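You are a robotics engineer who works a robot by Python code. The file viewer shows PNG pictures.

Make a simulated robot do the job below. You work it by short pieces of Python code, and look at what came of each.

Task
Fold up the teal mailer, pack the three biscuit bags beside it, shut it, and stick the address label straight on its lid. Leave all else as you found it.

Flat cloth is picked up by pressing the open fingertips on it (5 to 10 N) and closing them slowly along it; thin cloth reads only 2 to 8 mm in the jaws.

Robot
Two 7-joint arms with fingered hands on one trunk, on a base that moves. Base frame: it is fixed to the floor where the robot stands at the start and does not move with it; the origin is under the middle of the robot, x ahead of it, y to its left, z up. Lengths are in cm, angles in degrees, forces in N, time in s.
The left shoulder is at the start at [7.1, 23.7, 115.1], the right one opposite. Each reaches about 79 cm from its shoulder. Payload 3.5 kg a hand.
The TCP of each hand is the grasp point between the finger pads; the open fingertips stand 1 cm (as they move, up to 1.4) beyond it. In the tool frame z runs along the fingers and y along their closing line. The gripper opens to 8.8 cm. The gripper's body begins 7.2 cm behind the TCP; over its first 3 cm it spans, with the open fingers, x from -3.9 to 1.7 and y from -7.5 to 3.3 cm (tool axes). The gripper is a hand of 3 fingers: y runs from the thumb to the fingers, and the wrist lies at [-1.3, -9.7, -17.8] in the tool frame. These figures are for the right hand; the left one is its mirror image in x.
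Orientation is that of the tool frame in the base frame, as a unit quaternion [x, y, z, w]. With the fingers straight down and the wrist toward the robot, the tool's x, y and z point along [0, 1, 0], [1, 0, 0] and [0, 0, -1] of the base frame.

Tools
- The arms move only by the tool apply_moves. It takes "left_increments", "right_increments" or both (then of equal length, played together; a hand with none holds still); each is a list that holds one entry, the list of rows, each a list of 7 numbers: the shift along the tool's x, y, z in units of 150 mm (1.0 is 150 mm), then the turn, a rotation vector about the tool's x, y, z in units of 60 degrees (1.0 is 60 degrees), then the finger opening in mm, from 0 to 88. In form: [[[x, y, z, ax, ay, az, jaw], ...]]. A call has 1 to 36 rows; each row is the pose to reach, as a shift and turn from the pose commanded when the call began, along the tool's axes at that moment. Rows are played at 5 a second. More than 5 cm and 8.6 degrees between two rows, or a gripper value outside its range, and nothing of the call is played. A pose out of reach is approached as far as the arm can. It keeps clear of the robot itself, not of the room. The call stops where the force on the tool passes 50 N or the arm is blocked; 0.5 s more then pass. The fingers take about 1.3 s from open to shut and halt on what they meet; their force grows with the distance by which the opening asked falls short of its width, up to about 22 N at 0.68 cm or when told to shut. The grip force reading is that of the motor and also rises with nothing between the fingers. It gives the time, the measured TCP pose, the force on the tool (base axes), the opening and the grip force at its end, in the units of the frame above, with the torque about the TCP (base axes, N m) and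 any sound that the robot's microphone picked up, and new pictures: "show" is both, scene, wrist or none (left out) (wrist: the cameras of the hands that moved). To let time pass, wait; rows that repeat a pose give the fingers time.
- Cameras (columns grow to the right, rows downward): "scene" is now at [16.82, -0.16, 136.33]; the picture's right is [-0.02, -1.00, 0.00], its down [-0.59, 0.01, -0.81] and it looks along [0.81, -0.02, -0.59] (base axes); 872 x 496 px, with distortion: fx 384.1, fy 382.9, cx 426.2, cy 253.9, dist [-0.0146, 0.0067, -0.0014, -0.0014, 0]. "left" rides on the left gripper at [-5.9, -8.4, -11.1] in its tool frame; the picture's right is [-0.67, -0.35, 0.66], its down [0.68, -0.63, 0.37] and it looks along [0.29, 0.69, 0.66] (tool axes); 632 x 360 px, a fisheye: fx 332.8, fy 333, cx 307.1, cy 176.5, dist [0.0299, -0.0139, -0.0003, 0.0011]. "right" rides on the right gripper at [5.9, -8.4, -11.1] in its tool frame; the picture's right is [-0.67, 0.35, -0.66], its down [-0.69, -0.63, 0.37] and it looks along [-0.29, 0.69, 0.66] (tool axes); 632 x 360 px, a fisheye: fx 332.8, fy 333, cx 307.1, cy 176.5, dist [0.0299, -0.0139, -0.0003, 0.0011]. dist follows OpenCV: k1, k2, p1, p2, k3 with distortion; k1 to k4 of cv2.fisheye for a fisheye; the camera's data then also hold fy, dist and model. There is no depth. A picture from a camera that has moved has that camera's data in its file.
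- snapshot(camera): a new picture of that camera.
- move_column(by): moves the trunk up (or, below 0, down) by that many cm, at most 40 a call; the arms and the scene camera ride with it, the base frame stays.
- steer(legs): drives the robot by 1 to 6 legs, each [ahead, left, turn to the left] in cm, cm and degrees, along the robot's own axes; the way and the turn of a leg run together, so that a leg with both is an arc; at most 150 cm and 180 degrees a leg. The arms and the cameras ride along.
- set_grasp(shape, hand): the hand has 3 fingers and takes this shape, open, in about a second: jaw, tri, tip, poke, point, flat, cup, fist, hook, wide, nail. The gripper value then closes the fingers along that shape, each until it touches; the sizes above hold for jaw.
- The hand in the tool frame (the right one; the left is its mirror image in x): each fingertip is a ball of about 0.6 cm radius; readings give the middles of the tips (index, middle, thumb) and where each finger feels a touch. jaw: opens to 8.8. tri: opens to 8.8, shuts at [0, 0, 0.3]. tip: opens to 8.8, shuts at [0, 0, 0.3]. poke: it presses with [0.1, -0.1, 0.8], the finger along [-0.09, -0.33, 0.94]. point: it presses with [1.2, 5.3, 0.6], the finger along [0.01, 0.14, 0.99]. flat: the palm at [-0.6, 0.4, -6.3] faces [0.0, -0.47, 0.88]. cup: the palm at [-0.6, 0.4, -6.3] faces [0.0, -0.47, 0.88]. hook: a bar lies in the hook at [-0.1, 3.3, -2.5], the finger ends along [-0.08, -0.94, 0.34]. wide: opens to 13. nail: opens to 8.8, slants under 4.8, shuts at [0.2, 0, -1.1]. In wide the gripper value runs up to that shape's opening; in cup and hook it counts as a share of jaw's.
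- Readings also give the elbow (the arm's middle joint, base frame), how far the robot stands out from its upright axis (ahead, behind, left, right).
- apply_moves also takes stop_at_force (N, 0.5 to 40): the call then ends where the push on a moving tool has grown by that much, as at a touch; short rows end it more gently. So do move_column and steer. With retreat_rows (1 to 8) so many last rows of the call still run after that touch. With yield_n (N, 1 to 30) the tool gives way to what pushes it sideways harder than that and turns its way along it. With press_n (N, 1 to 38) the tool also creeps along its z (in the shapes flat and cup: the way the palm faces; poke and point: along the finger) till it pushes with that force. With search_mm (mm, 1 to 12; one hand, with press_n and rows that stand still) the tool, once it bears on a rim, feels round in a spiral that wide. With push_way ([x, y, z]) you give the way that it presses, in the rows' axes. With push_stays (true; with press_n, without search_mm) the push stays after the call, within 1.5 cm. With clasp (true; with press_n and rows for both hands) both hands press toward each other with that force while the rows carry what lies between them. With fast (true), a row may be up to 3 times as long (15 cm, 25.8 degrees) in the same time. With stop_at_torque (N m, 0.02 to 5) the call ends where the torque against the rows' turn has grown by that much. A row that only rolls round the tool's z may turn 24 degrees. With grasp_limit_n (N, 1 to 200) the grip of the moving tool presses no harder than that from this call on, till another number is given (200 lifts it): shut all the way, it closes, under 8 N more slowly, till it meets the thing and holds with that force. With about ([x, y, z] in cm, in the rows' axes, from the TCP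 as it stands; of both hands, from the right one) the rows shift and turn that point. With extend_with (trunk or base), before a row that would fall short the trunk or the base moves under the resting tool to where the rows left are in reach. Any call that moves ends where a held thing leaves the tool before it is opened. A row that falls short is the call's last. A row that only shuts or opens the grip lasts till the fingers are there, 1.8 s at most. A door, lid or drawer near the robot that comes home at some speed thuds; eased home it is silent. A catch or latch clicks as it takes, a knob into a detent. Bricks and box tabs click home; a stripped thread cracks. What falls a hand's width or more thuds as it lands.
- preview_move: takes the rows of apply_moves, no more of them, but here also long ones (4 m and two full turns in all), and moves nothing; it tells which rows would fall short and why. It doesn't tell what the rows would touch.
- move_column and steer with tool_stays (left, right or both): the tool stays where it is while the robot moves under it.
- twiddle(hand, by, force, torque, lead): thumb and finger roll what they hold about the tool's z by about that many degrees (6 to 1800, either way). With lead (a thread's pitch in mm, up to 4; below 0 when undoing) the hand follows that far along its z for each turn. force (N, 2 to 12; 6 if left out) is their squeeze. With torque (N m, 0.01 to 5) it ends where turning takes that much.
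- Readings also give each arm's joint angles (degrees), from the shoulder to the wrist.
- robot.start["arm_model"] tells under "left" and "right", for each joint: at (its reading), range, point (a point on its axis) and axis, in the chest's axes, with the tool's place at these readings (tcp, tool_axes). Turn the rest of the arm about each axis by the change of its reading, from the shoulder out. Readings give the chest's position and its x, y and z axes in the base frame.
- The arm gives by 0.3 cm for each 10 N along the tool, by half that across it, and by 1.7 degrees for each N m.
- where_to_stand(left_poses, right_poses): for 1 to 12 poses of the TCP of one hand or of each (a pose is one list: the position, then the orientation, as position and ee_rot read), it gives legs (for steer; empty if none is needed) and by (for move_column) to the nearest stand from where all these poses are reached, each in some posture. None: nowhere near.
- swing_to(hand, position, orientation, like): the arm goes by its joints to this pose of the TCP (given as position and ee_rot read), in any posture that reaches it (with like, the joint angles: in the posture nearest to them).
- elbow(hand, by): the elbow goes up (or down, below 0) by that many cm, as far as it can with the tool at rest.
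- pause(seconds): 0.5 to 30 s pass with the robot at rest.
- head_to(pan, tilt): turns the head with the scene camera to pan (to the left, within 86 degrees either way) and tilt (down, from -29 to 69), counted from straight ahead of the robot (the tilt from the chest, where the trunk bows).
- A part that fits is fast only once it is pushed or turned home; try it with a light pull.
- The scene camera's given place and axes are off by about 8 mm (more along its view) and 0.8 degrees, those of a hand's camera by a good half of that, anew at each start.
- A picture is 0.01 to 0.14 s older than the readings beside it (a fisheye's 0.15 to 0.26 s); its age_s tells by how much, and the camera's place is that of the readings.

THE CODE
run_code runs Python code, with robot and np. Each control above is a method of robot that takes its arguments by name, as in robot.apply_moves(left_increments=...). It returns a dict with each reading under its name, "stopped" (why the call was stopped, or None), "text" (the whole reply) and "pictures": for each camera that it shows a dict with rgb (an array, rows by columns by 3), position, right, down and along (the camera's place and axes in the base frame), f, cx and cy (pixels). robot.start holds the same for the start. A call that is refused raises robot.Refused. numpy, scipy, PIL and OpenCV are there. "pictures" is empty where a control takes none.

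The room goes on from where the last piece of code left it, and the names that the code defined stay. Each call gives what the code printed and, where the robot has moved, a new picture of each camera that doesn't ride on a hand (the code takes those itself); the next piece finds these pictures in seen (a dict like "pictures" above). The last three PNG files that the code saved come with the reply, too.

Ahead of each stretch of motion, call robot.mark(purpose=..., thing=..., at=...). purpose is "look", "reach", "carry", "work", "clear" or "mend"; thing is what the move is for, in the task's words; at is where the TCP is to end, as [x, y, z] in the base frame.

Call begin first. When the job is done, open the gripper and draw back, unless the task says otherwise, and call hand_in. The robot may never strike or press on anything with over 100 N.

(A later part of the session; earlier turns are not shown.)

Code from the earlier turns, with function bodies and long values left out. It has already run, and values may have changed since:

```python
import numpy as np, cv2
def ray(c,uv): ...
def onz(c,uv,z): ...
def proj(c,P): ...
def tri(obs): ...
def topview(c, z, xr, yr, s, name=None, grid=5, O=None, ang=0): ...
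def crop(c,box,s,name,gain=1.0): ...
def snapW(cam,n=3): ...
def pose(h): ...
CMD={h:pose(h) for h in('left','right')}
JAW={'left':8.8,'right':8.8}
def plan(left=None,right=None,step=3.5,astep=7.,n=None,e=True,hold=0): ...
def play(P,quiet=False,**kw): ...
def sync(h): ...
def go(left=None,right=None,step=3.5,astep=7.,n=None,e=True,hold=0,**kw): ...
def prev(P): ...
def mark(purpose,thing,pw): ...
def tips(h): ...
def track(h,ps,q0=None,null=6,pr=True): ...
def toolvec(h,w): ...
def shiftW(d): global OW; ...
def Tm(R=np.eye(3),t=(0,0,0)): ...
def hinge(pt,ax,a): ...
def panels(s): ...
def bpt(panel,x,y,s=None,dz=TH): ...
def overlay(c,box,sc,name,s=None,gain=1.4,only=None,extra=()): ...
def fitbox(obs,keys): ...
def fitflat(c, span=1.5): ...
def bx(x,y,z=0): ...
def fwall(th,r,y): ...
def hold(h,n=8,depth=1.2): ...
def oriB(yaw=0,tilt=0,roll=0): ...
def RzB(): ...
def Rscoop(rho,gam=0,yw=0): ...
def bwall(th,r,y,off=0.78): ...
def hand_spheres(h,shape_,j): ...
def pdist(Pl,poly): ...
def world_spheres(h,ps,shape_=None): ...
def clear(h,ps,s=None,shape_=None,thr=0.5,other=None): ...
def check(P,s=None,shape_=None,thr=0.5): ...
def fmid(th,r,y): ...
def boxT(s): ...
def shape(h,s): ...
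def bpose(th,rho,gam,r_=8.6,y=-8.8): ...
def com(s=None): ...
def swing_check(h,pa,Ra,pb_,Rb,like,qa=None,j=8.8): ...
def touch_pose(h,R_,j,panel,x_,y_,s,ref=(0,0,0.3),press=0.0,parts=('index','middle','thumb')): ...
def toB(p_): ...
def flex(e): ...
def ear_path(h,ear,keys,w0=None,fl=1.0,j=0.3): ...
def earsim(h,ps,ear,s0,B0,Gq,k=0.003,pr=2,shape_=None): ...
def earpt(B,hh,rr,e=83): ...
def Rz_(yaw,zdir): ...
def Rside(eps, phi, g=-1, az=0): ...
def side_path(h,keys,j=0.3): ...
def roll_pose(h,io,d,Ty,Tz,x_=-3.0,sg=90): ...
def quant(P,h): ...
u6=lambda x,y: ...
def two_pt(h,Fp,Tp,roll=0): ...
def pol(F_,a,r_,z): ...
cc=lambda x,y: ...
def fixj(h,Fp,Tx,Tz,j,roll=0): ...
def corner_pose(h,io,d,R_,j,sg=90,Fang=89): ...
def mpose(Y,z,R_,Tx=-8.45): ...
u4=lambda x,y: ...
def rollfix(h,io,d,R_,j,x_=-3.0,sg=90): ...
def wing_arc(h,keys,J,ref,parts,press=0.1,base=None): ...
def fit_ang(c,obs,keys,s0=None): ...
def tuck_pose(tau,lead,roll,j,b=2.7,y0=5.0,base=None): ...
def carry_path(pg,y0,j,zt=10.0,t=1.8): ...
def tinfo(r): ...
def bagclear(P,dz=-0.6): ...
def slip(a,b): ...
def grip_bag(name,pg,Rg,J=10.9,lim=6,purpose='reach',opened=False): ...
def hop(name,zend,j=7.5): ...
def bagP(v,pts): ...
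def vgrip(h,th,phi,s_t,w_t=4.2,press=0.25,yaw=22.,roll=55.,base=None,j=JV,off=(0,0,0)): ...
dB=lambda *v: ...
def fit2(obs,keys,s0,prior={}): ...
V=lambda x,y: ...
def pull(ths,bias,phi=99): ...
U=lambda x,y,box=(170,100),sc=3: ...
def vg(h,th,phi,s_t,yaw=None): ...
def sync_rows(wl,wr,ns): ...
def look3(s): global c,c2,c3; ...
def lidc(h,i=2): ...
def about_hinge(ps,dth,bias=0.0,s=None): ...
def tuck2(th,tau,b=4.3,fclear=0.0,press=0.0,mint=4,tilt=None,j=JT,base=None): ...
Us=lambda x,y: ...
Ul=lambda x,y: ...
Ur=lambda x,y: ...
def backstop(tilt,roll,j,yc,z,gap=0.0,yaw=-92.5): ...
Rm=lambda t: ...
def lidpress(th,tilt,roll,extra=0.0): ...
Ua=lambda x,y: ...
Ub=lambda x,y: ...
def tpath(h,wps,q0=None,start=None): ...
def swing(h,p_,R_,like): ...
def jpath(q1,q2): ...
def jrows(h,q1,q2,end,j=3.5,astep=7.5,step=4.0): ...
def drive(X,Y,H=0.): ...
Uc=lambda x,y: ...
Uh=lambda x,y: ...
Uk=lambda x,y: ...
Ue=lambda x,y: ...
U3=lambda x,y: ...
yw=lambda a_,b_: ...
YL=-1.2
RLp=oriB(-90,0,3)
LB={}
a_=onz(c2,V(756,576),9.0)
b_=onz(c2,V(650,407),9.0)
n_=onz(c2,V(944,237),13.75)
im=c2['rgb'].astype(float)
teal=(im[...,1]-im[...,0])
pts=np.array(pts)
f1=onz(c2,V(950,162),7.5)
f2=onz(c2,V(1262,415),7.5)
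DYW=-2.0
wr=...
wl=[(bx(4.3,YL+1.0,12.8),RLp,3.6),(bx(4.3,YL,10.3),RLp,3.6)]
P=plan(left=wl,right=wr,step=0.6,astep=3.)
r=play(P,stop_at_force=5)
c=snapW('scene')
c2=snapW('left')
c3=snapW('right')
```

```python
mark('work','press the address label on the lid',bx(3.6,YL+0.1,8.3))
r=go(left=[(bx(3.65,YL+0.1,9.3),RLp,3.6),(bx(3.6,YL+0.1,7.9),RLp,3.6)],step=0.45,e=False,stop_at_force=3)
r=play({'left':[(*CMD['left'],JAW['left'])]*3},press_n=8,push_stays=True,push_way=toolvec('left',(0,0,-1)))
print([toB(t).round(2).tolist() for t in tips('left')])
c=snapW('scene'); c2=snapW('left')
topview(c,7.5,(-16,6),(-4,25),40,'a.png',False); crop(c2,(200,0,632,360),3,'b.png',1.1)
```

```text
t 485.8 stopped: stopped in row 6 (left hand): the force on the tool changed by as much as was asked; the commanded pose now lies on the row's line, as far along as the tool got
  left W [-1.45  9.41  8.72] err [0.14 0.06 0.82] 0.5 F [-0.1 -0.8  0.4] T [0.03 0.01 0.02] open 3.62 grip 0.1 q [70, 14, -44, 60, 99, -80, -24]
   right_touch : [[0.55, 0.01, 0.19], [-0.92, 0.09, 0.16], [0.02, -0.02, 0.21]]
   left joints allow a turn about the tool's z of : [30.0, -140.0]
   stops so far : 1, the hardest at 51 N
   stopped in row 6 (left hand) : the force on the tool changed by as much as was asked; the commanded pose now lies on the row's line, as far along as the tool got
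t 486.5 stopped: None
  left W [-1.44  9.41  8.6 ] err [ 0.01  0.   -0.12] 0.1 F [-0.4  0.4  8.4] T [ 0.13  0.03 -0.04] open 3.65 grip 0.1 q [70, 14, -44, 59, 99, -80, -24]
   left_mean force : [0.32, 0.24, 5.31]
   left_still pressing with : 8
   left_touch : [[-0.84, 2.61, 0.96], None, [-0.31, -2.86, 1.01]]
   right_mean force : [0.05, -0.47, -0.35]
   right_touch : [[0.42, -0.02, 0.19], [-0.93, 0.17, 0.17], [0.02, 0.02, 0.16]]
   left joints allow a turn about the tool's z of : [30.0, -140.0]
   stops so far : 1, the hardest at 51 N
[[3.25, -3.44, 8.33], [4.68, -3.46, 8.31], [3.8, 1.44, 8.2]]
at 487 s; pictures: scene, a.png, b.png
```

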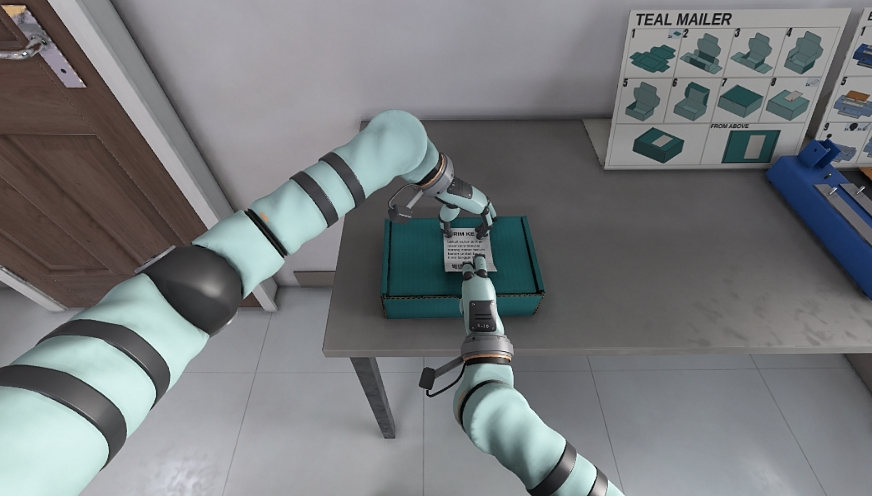

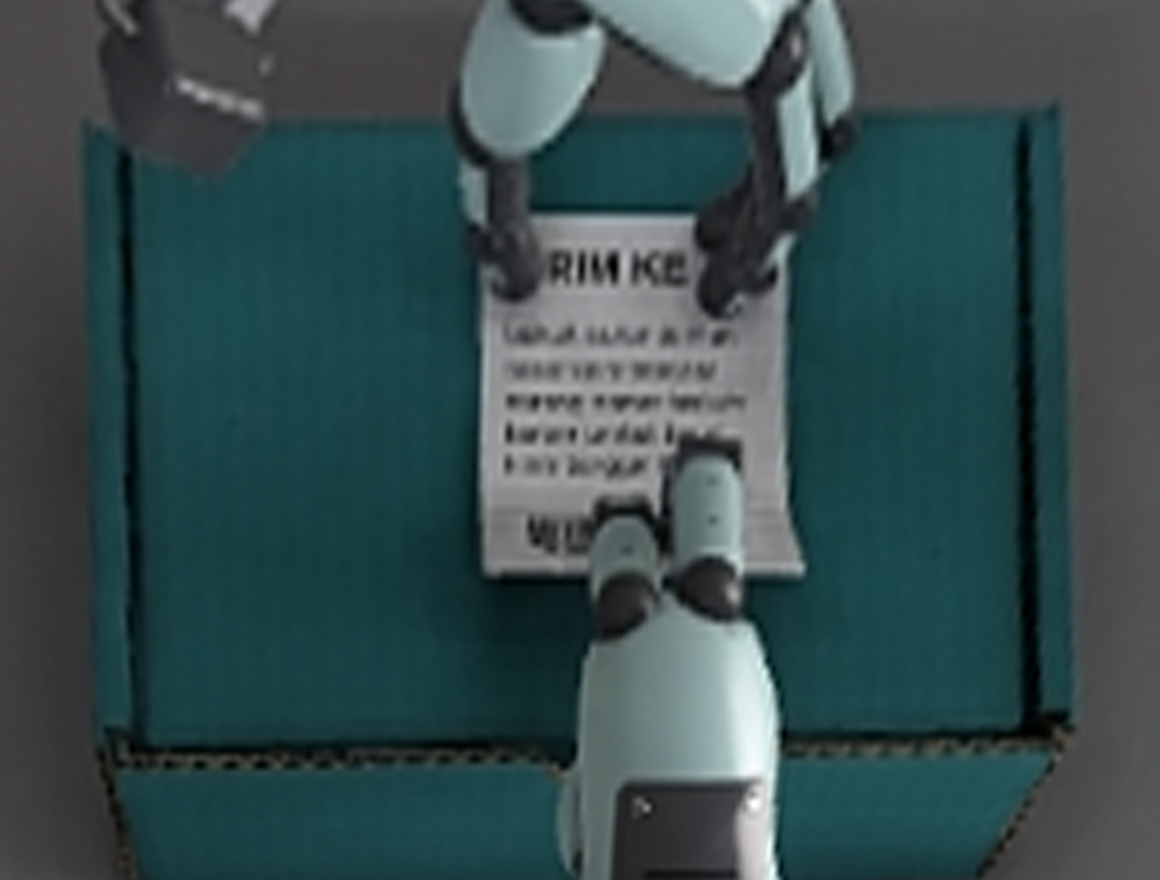

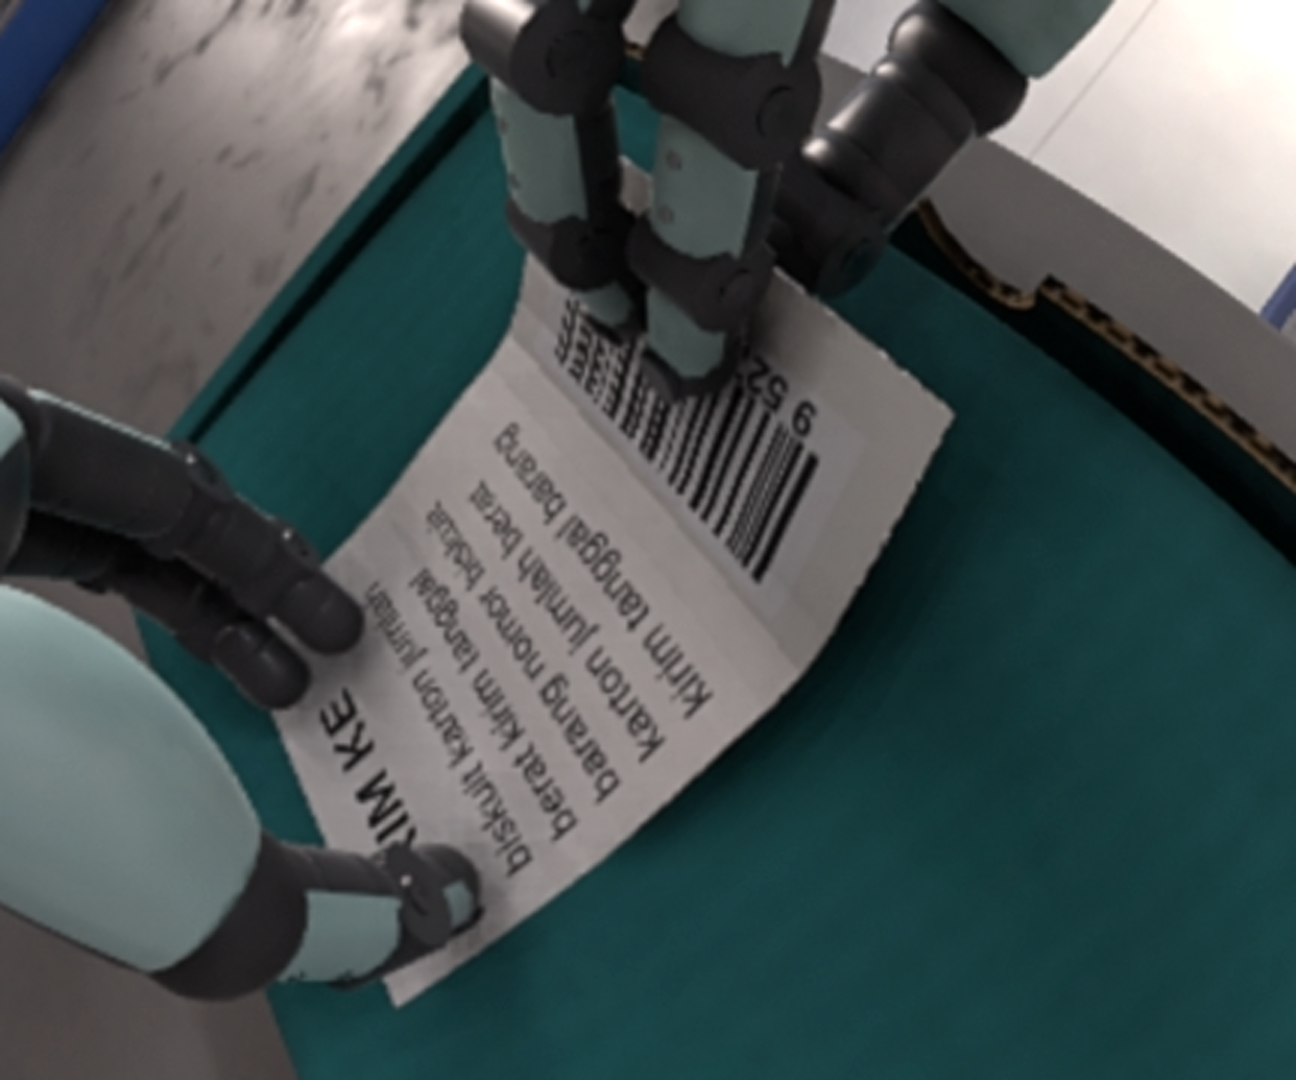

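```python
p0,R0=CMD['right']; z_=R0[:,2]
rows=[(p0,R0,1.0),(p0-z_*0.5,R0,1.1),(p0-z_*1.4,R0,1.1),(p0-z_*2.6+[0,0,0.1],R0,1.2)]
keep=CMD['right']; CMD['right']=rows[-1][:2]; JAW['right']=1.2
P2=plan(right=[(p0-z_*5.0+[0,-2.0,1.0],oriB(DYW,66,0),2.5),(bx(-12.5,-20,16),oriB(0,78,0),6.0)],step=3.0,astep=6.,e=True)
CMD['right']=keep; JAW['right']=0.0
P={'right':rows+P2['right']}
check(P,thr=0.8); r=prev(P); track('right',P['right']); assert 'every row is in reach' in r['text']
mark('clear','address label',P['right'][-1][0])
r=play(P)
c=snapW('scene'); c2=snapW('left')
topview(c,7.5,(-16,6),(-4,25),40,'a.png',False); crop(c2,(200,0,632,360),3,'b.png',1.1)
```

```text
right 13 rows; near: {'thumb-F': [0.6, 0, 0], 'thumb-lid': [0.6, 0, 1]}
every row is in reach
right fingertips at the last pose, as now bent (base frame): [[73.0, 40.6, 94.4], [72.5, 39.3, 94.4], [72.5, 40.3, 93.6]]
right maxerr 0.0 qend [ -9.  50. -31. 127.  63.  63. -75.] min [  -9.   13.  -44.  108.   63.   55. -113.] max [ 10.  50. -31. 129.  81.  63. -75.] elbow [-58. -30.  17.]
t 491.2 stopped: None
  right W [-17.29  -9.69  16.05] err [-0.04  0.22  0.05] 0.3 F [-0.4 -0.3 -1. ] T [-0.    0.03 -0.01] open 6.32 grip 0.1 q [-10, 51, -32, 128, 63, 63, -75]
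   left_still pressing with : 8
   left_touch : [[-0.81, 2.68, 0.97], None, [-0.28, -2.88, 0.97]]
   right_touch : [None, None, [-0.31, -3.19, 0.42]]
   right joints allow a turn about the tool's z of : [120.0, -110.0]
   stops so far : 1, the hardest at 51 N
at 491 s; pictures: scene, a.png, b.png
```

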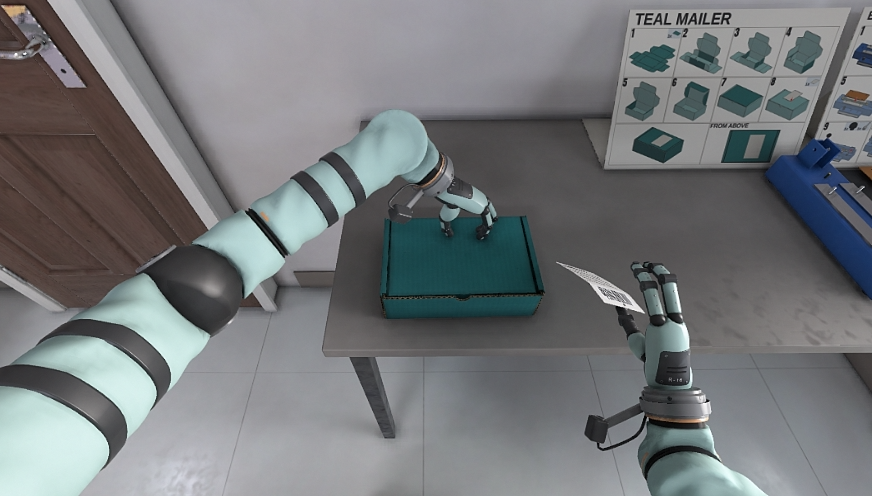

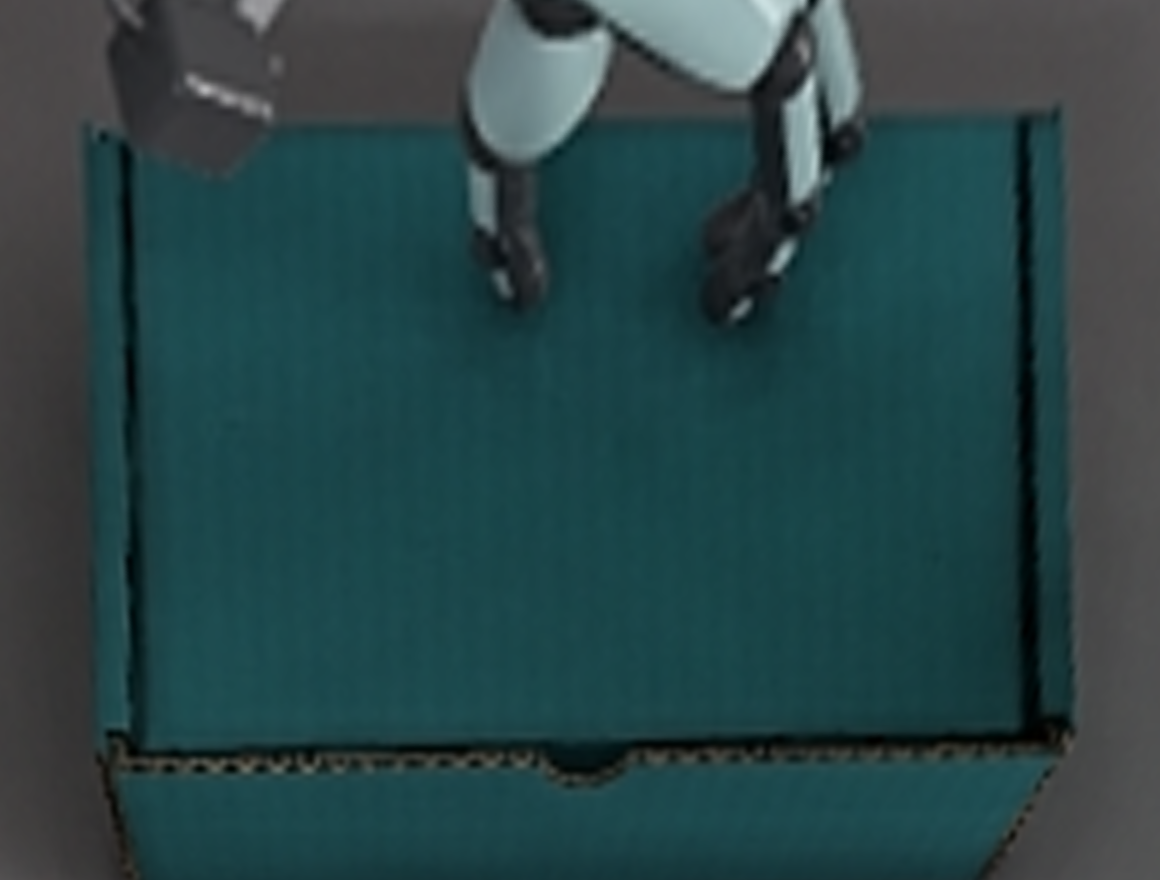

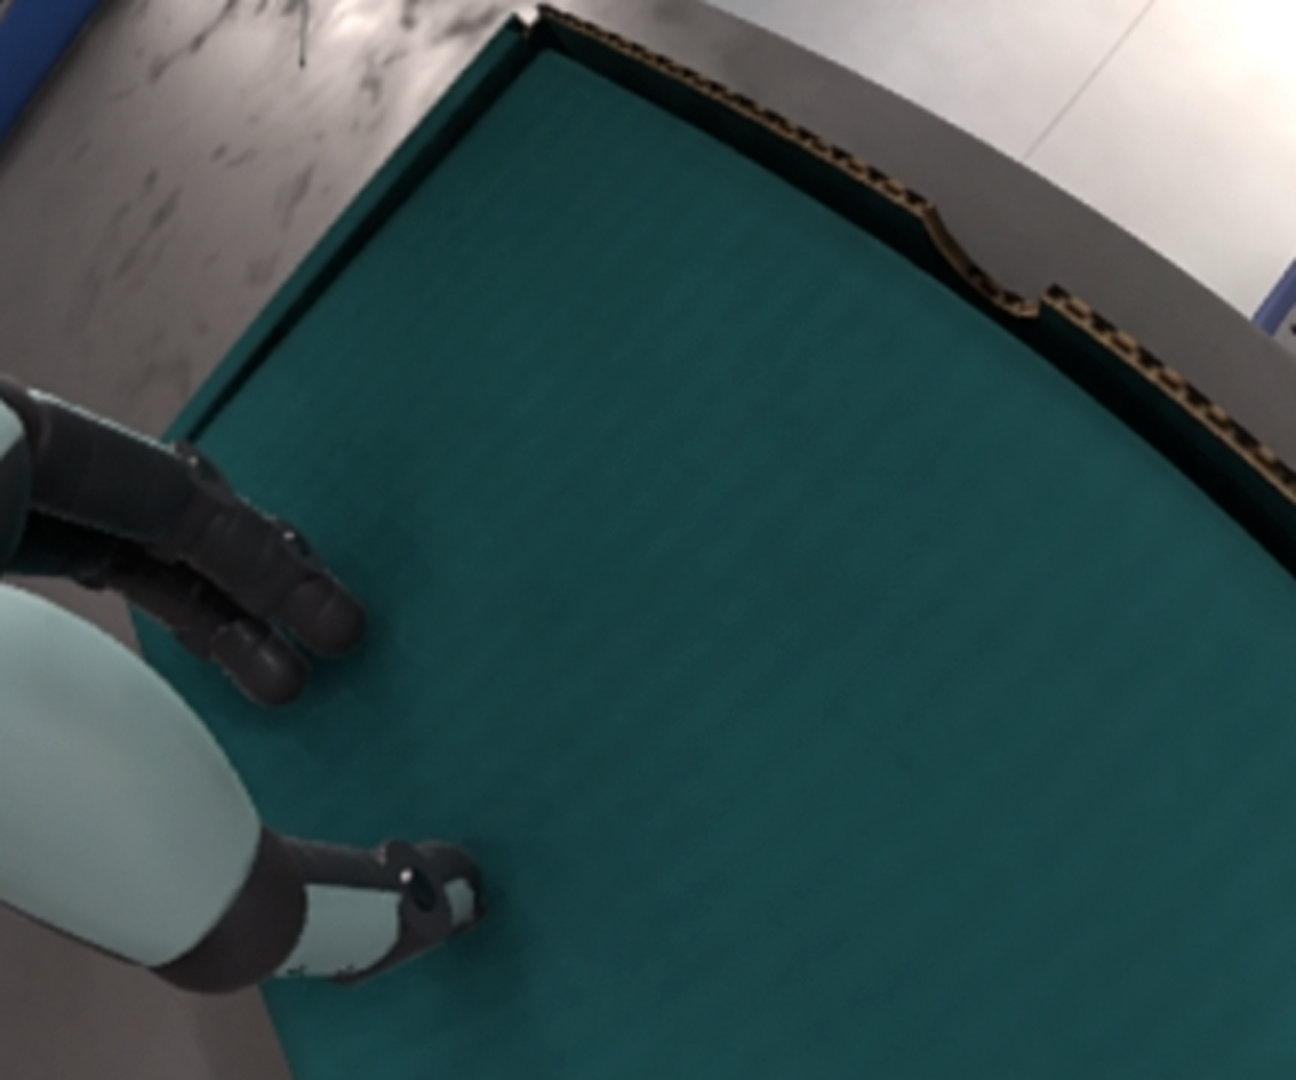

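```python
c=snapW('scene'); c3=snapW('right')
crop(c,(530,230,710,380),7,'a.png',1.3); crop(c3,(60,60,460,360),3,'c.png',1.2)
print(r['text'])
tinfo(r)
```

```text
t: 491.2
left_position: [93.5, 53.21, 86.56]
left_ee_rot: [0.987, -0.156, 0.027, 0.005]
left_force: [-2.4, 2.2, 8.6]
left_still pressing with: 8
left_ft_torque: [0.16, 0.04, 0.02]
left_opening: 3.45
left_gripper_force: 0.1
left_shape: wide
left_fingertips: [[-0.52, 2.4, 0.33], [0.9, 2.55, 0.31], [0.02, -2.48, 0.39]]
left_touch: [[-0.81, 2.68, 0.97], -, [-0.28, -2.88, 0.97]]
left_joint angles: [70.7, 14.1, -44.6, 58.7, 98.8, -79.9, -23.8]
left_elbow: [82.95, 87.65, 102.85]
right_position: [72.47, 40.35, 94.0]
right_ee_rot: [0.628, 0.46, 0.371, 0.507]
right_force: [-0.5, -0.1, -1.0]
right_ft_torque: [0.01, 0.03, -0.01]
right_opening: 6.32
right_gripper_force: 0.1
right_shape: wide
right_fingertips: [[0.52, 3.53, 0.43], [-1.03, 3.48, 0.44], [-0.01, -3.69, 0.29]]
right_touch: [-, -, [-0.31, -3.19, 0.42]]
right_joint angles: [-9.5, 50.6, -31.8, 128.0, 63.0, 62.8, -75.1]
right_elbow: [27.92, 34.01, 94.51]
right joints allow a turn about the tool's z of: [120.0, -110.0]
trunk travel left (down, up): [-22.7, 22.8]
robot x, y, heading: [42.94, 77.79, -19.4]
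stands out: [61.5, 26.4, 30.7, 54.1]
chest position: [44.09, 77.15, 115.13]
chest axes: [[0.9349, -0.3267, -0.1387], [0.33, 0.944, 0.0009], [0.1307, -0.0467, 0.9903]]
head pan, tilt: [0.1, 45.1]
stops so far: 1, the hardest at 51 N
 tool tips [[0.52, 3.53, 0.43], [-1.03, 3.48, 0.44], [-0.01, -3.69, 0.29]] z [19.41 19.36 12.38]
at 491 s; pictures: a.png, c.png
```

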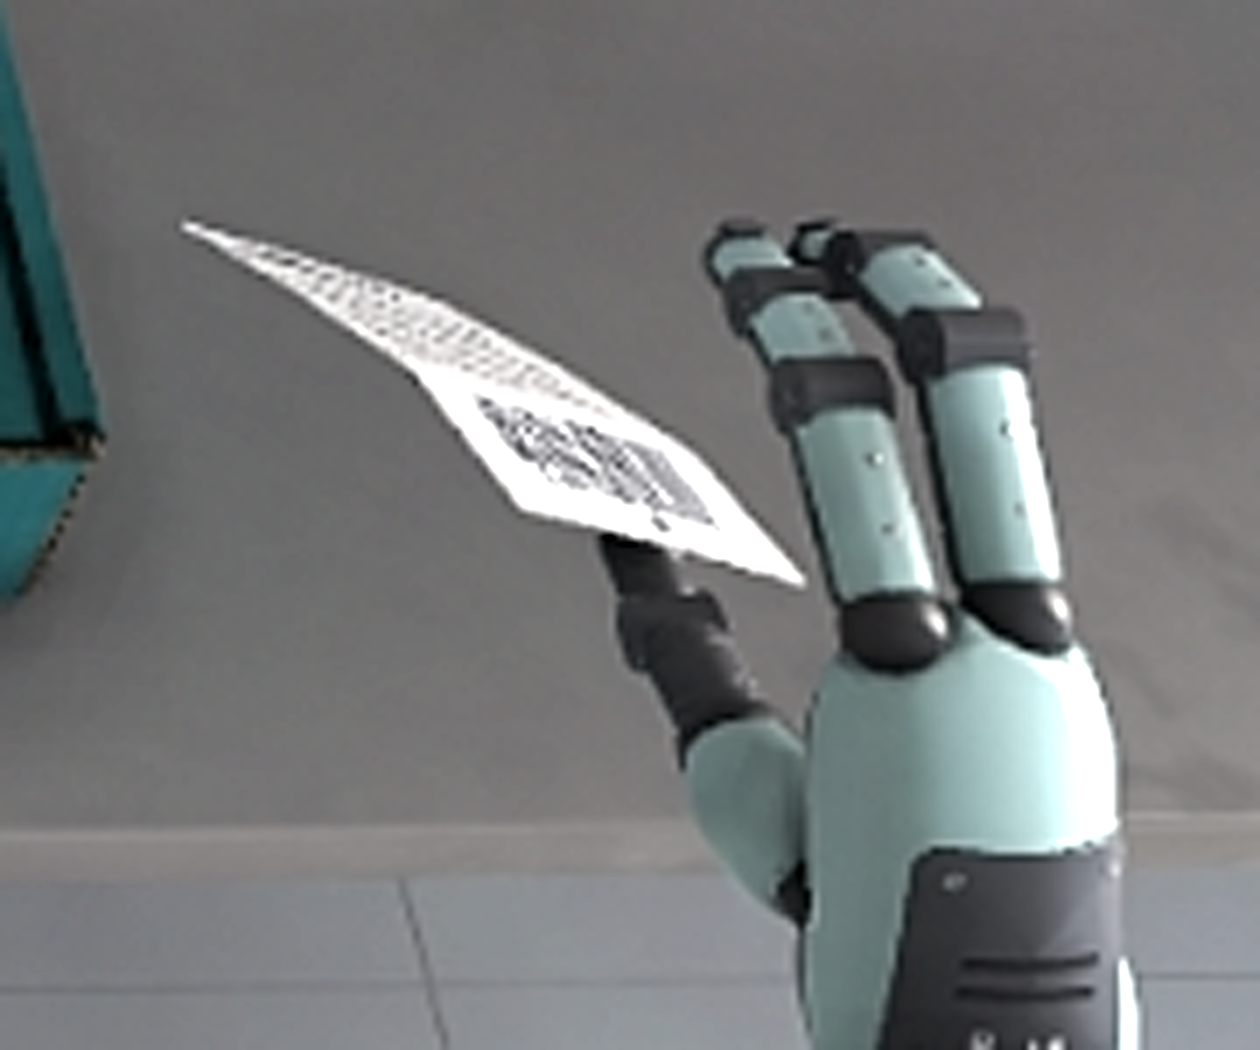

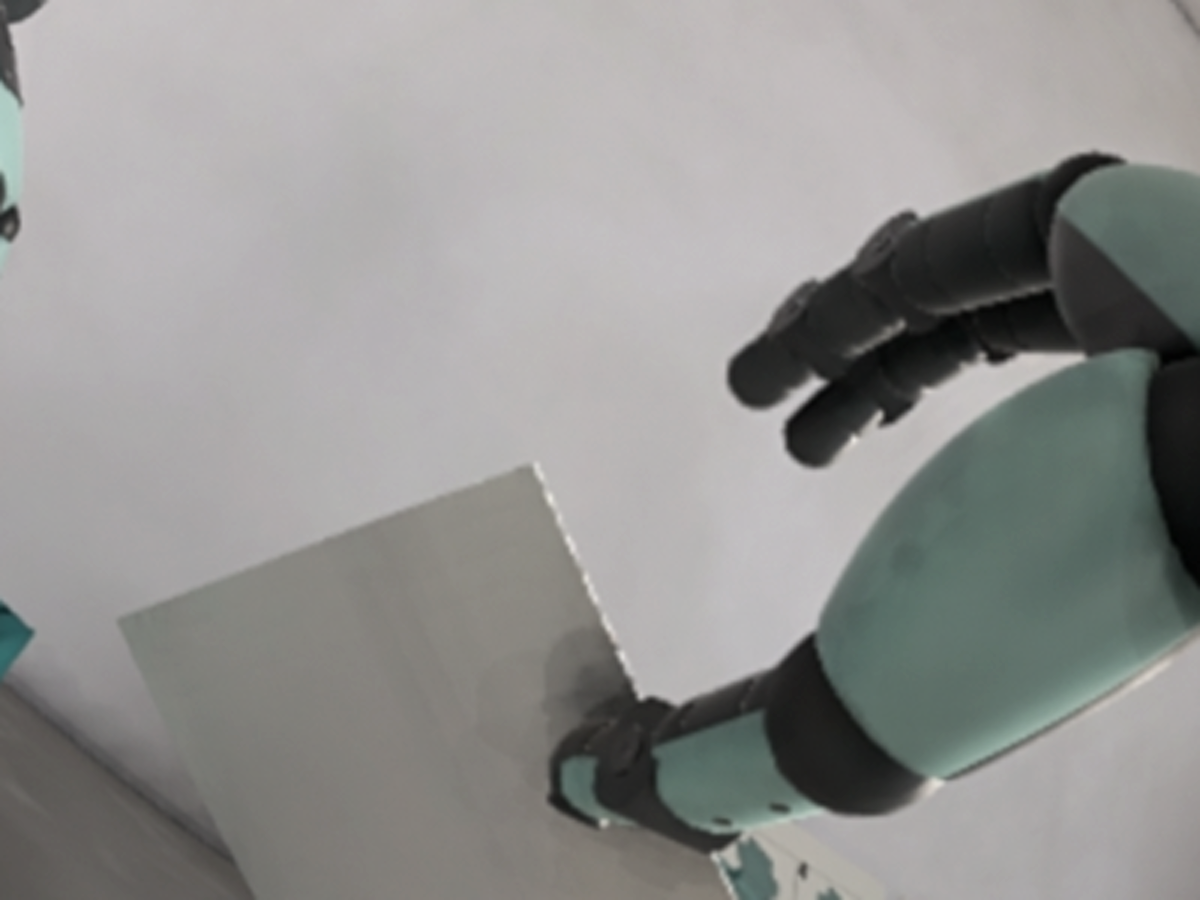

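```python
Uf=lambda x,y:(530+(x+.5)/7-.5,230+(y+.5)/7-.5)
Ug=lambda x,y:(60+(x+.5)/3-.5,60+(y+.5)/3-.5)
pp,RR=pose('right'); LT={}
for n,a_,b_ in[('NL',(520,512),(535,464)),('FL',(180,225),(118,620)),('bendL',(418,372),(335,540))]:
    X,e=tri([(c,Uf(*a_)),(c3,Ug(*b_))]); LT[n]=(X-pp)@RR; print(n,LT[n].round(2),X.round(2),e)
# NR: on scene ray, 7.6 from NL
d=ray(c,Uf(806,585))[0]; o=np.array(c['position']); NLw=pp+RR@LT['NL']
ts=np.linspace(35,75,4001); D=np.linalg.norm(o+ts[:,None]*d-NLw,axis=1); idx=np.where(np.diff(np.sign(D-7.6)))[0]
for i in idx: X=o+ts[i]*d; print('NR?',((X-pp)@RR).round(2),X.round(2),(np.ravel(proj(c3,X))-60)*3)
crop(c3,(0,0,632,360),2,'c.png',1.2)
```

```text
NL [ 3.23 -1.7  -0.52] [-18.24  -6.48  14.49] [array([-0.2, -0. ]), array([0.6, 0.2])]
FL [ 5.82 -4.29 10.23] [-8.36 -3.63  9.7 ] [array([-0.4,  0.1]), array([1. , 0.3])]
bendL [ 3.8  -2.34  3.66] [-14.31  -5.81  12.99] [array([-2.8,  0.2]), array([7.3, 2.4])]
NR? [ 2.47  3.07 -6.39] [-22.95  -7.37  20.4 ] [1016.77286948   87.55435577]
NR? [-3.56 -4.99  0.33] [-17.93 -13.27  11.1 ] [766.22560335 951.93105224]
at 491 s; pictures: c.png
```

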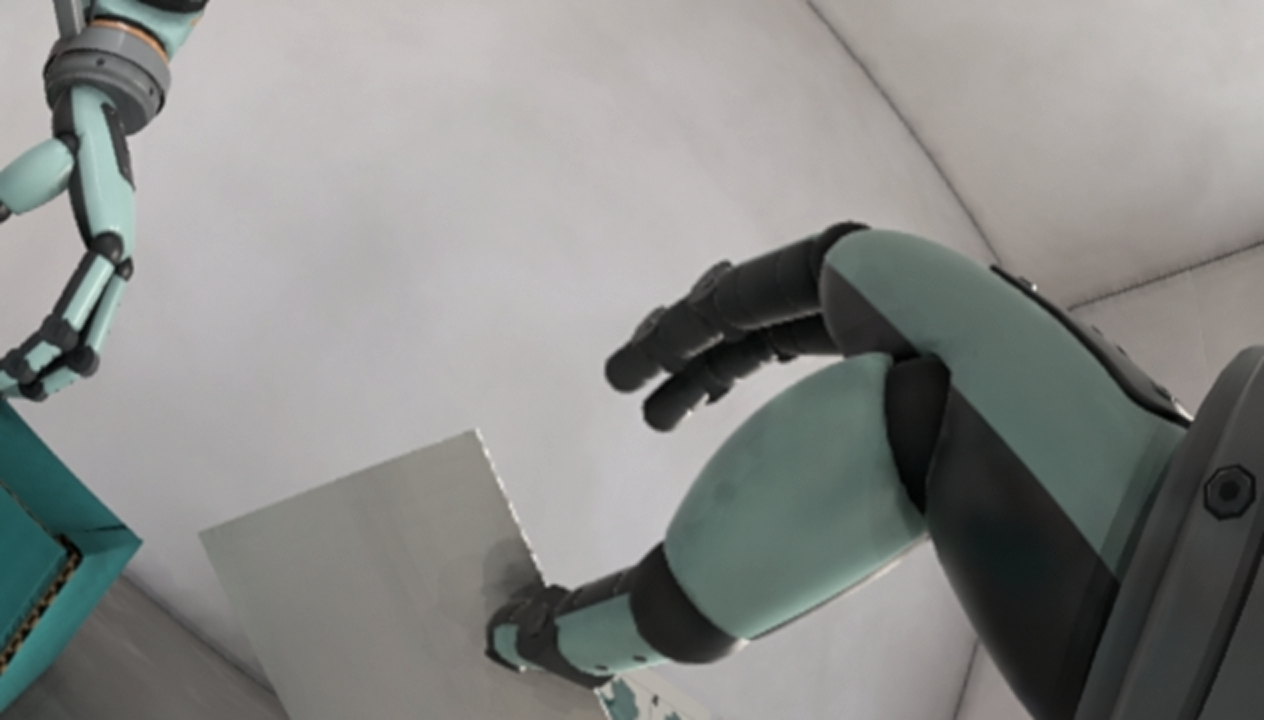

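```python
sync('left'); p0,R0=CMD['right']; pl=pose('left')[0]
# keep the thumb (and label) about in place while the fingers come down to it
js=[5.0,3.8,2.6,1.6,0.8,0.3]
rowsR=[(p0-R0[:,1]*(6.0-j)/2*0.5,R0,j) for j in js]
Pl=plan(left=[(pl+[0,0,2.0],RLp,3.6),(bx(3.5,YL+2.5,14.5),RLp,3.6)],n=6)
P={'right':rowsR,'left':Pl['left']}; print(len(Pl['left']))
r=prev(P); assert 'every row is in reach' in r['text']
mark('mend','address label',rowsR[-1][0])
r=play(P,grasp_limit_n=5); tinfo(r)
c=snapW('scene'); c3=snapW('right')
crop(c,(530,230,710,380),7,'a.png',1.3); crop(c3,(60,60,460,360),3,'c.png',1.2)
```

```text
6
every row is in reach
left fingertips at the last pose, as now bent (base frame): [[93.2, 53.5, 91.9], [94.5, 53.0, 92.1], [95.3, 57.8, 92.1]]
right fingertips at the last pose, as now bent (base frame): [[73.4, 40.5, 96.1], [72.9, 39.1, 96.0], [71.7, 40.5, 89.0]]
t 493.9 stopped: None
  right W [-17.62  -9.7   14.71] err [-0.07  0.21  0.1 ] 0.4 F [-0.6 -0.3  0.7] T [-0.01  0.02  0.02] open 0.96 grip 4.6 q [-10, 50, -33, 126, 60, 64, -73]
  left W [-1.55 11.78 14.47] err [ 0.19  0.04 -0.03] 0.3 F [-0.6 -0.7 -0.3] T [ 0.01  0.01 -0.01] open 3.66 grip 0.0 q [73, 21, -43, 68, 105, -87, -16]
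   right_touch : [None, None, [-0.23, -1.49, 0.13]]
   left joints allow a turn about the tool's z of : [40.0, -150.0]
   right joints allow a turn about the tool's z of : [120.0, -90.0]
   stops so far : 1, the hardest at 51 N
 tool tips [[0.47, -0.33, 0.07], [-0.89, 0.02, 0.24], [0.12, -1.96, 0.13]] z [14.37 14.68 12.77]
at 494 s; pictures: scene, a.png, c.png
```

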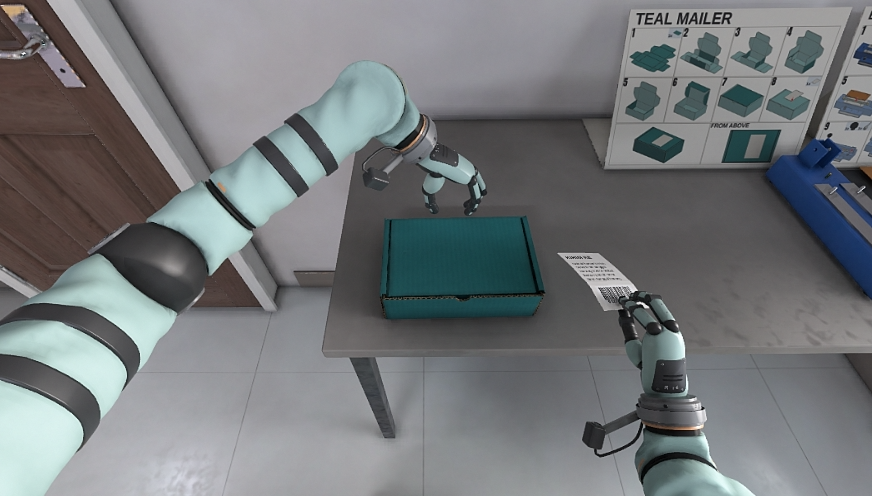

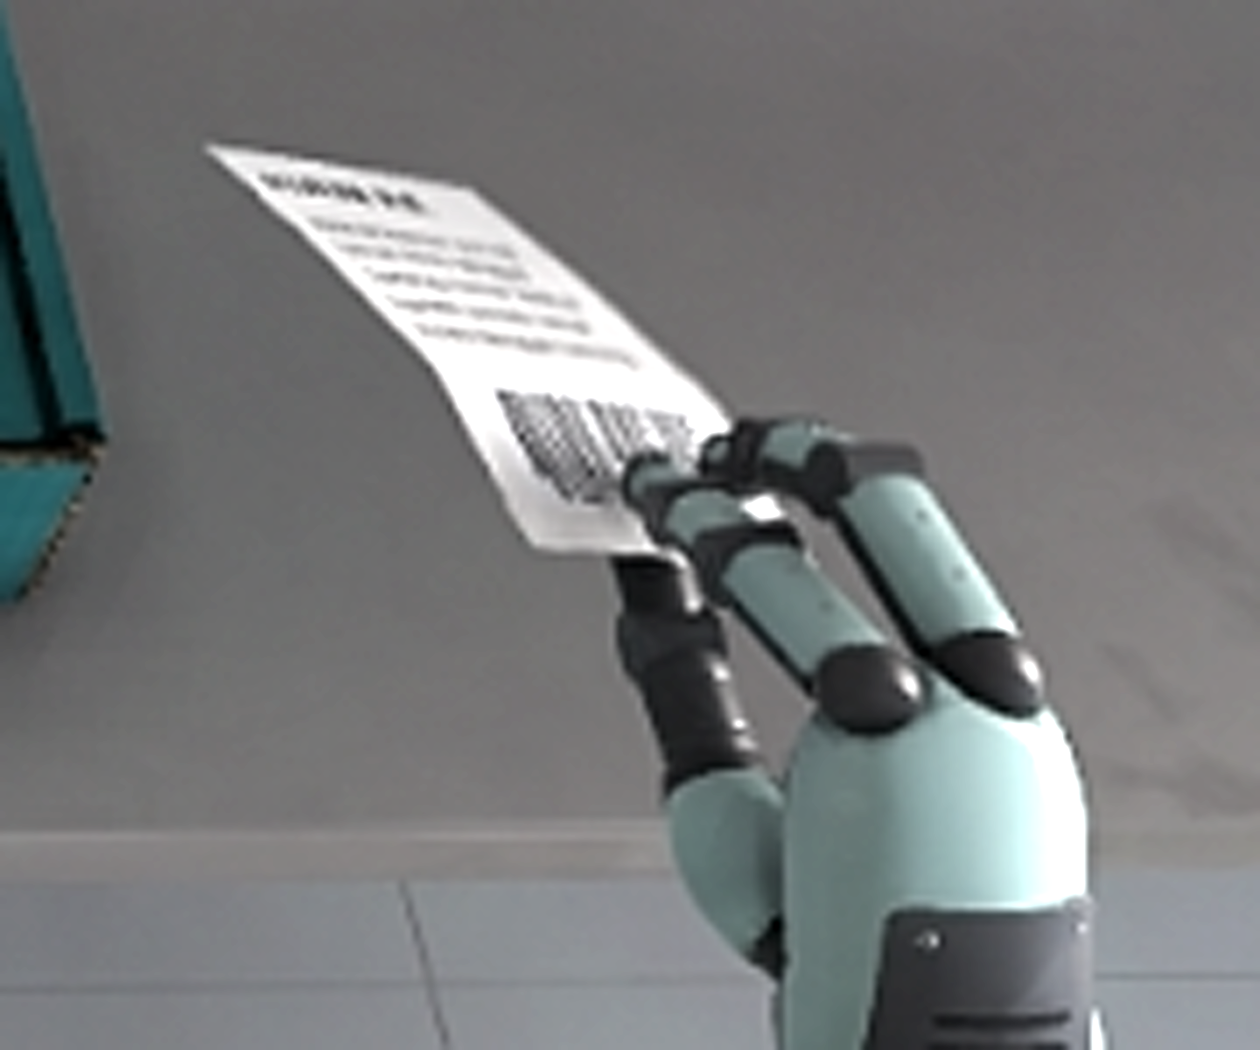

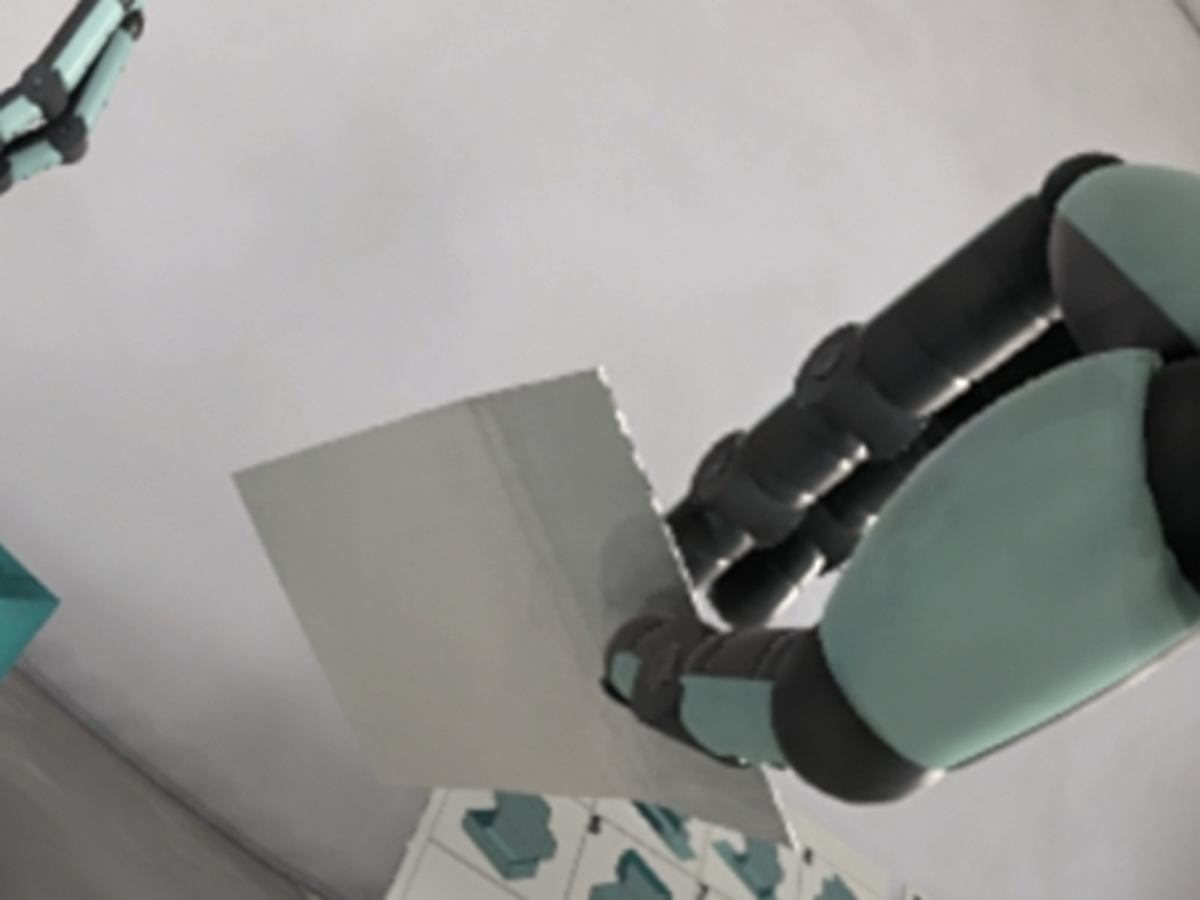

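```python
p0,R0=CMD['right']
mark('mend','address label',p0)
r=play({'right':[(p0,R0,0.0)]*2},grasp_limit_n=8); tinfo(r)
c=snapW('scene'); c3=snapW('right')
crop(c,(530,230,710,380),7,'a.png',1.3); crop(c3,(60,60,460,360),3,'c.png',1.2)
```

```text
t 494.8 stopped: None
  right W [-17.62  -9.7   14.7 ] err [-0.07  0.21  0.09] 0.3 F [-0.1 -0.3  0.2] T [-0.01 -0.03 -0.01] open 0.16 grip 4.0 q [-10, 50, -33, 126, 60, 64, -73]
   left_mean force : [-0.18, -0.04, 0.02]
   right_mean force : [0.19, 0.04, -0.02]
   right_touch : [[0.36, -1.1, 0.12], None, [0.17, -1.13, 0.1]]
   right joints allow a turn about the tool's z of : [120.0, -90.0]
   stops so far : 1, the hardest at 51 N
 tool tips [[0.38, -0.57, -0.02], [-0.88, -0.47, 0.24], [0.14, -1.6, 0.24]] z [14.15 14.19 13.09]
at 495 s; pictures: scene, a.png, c.png
```

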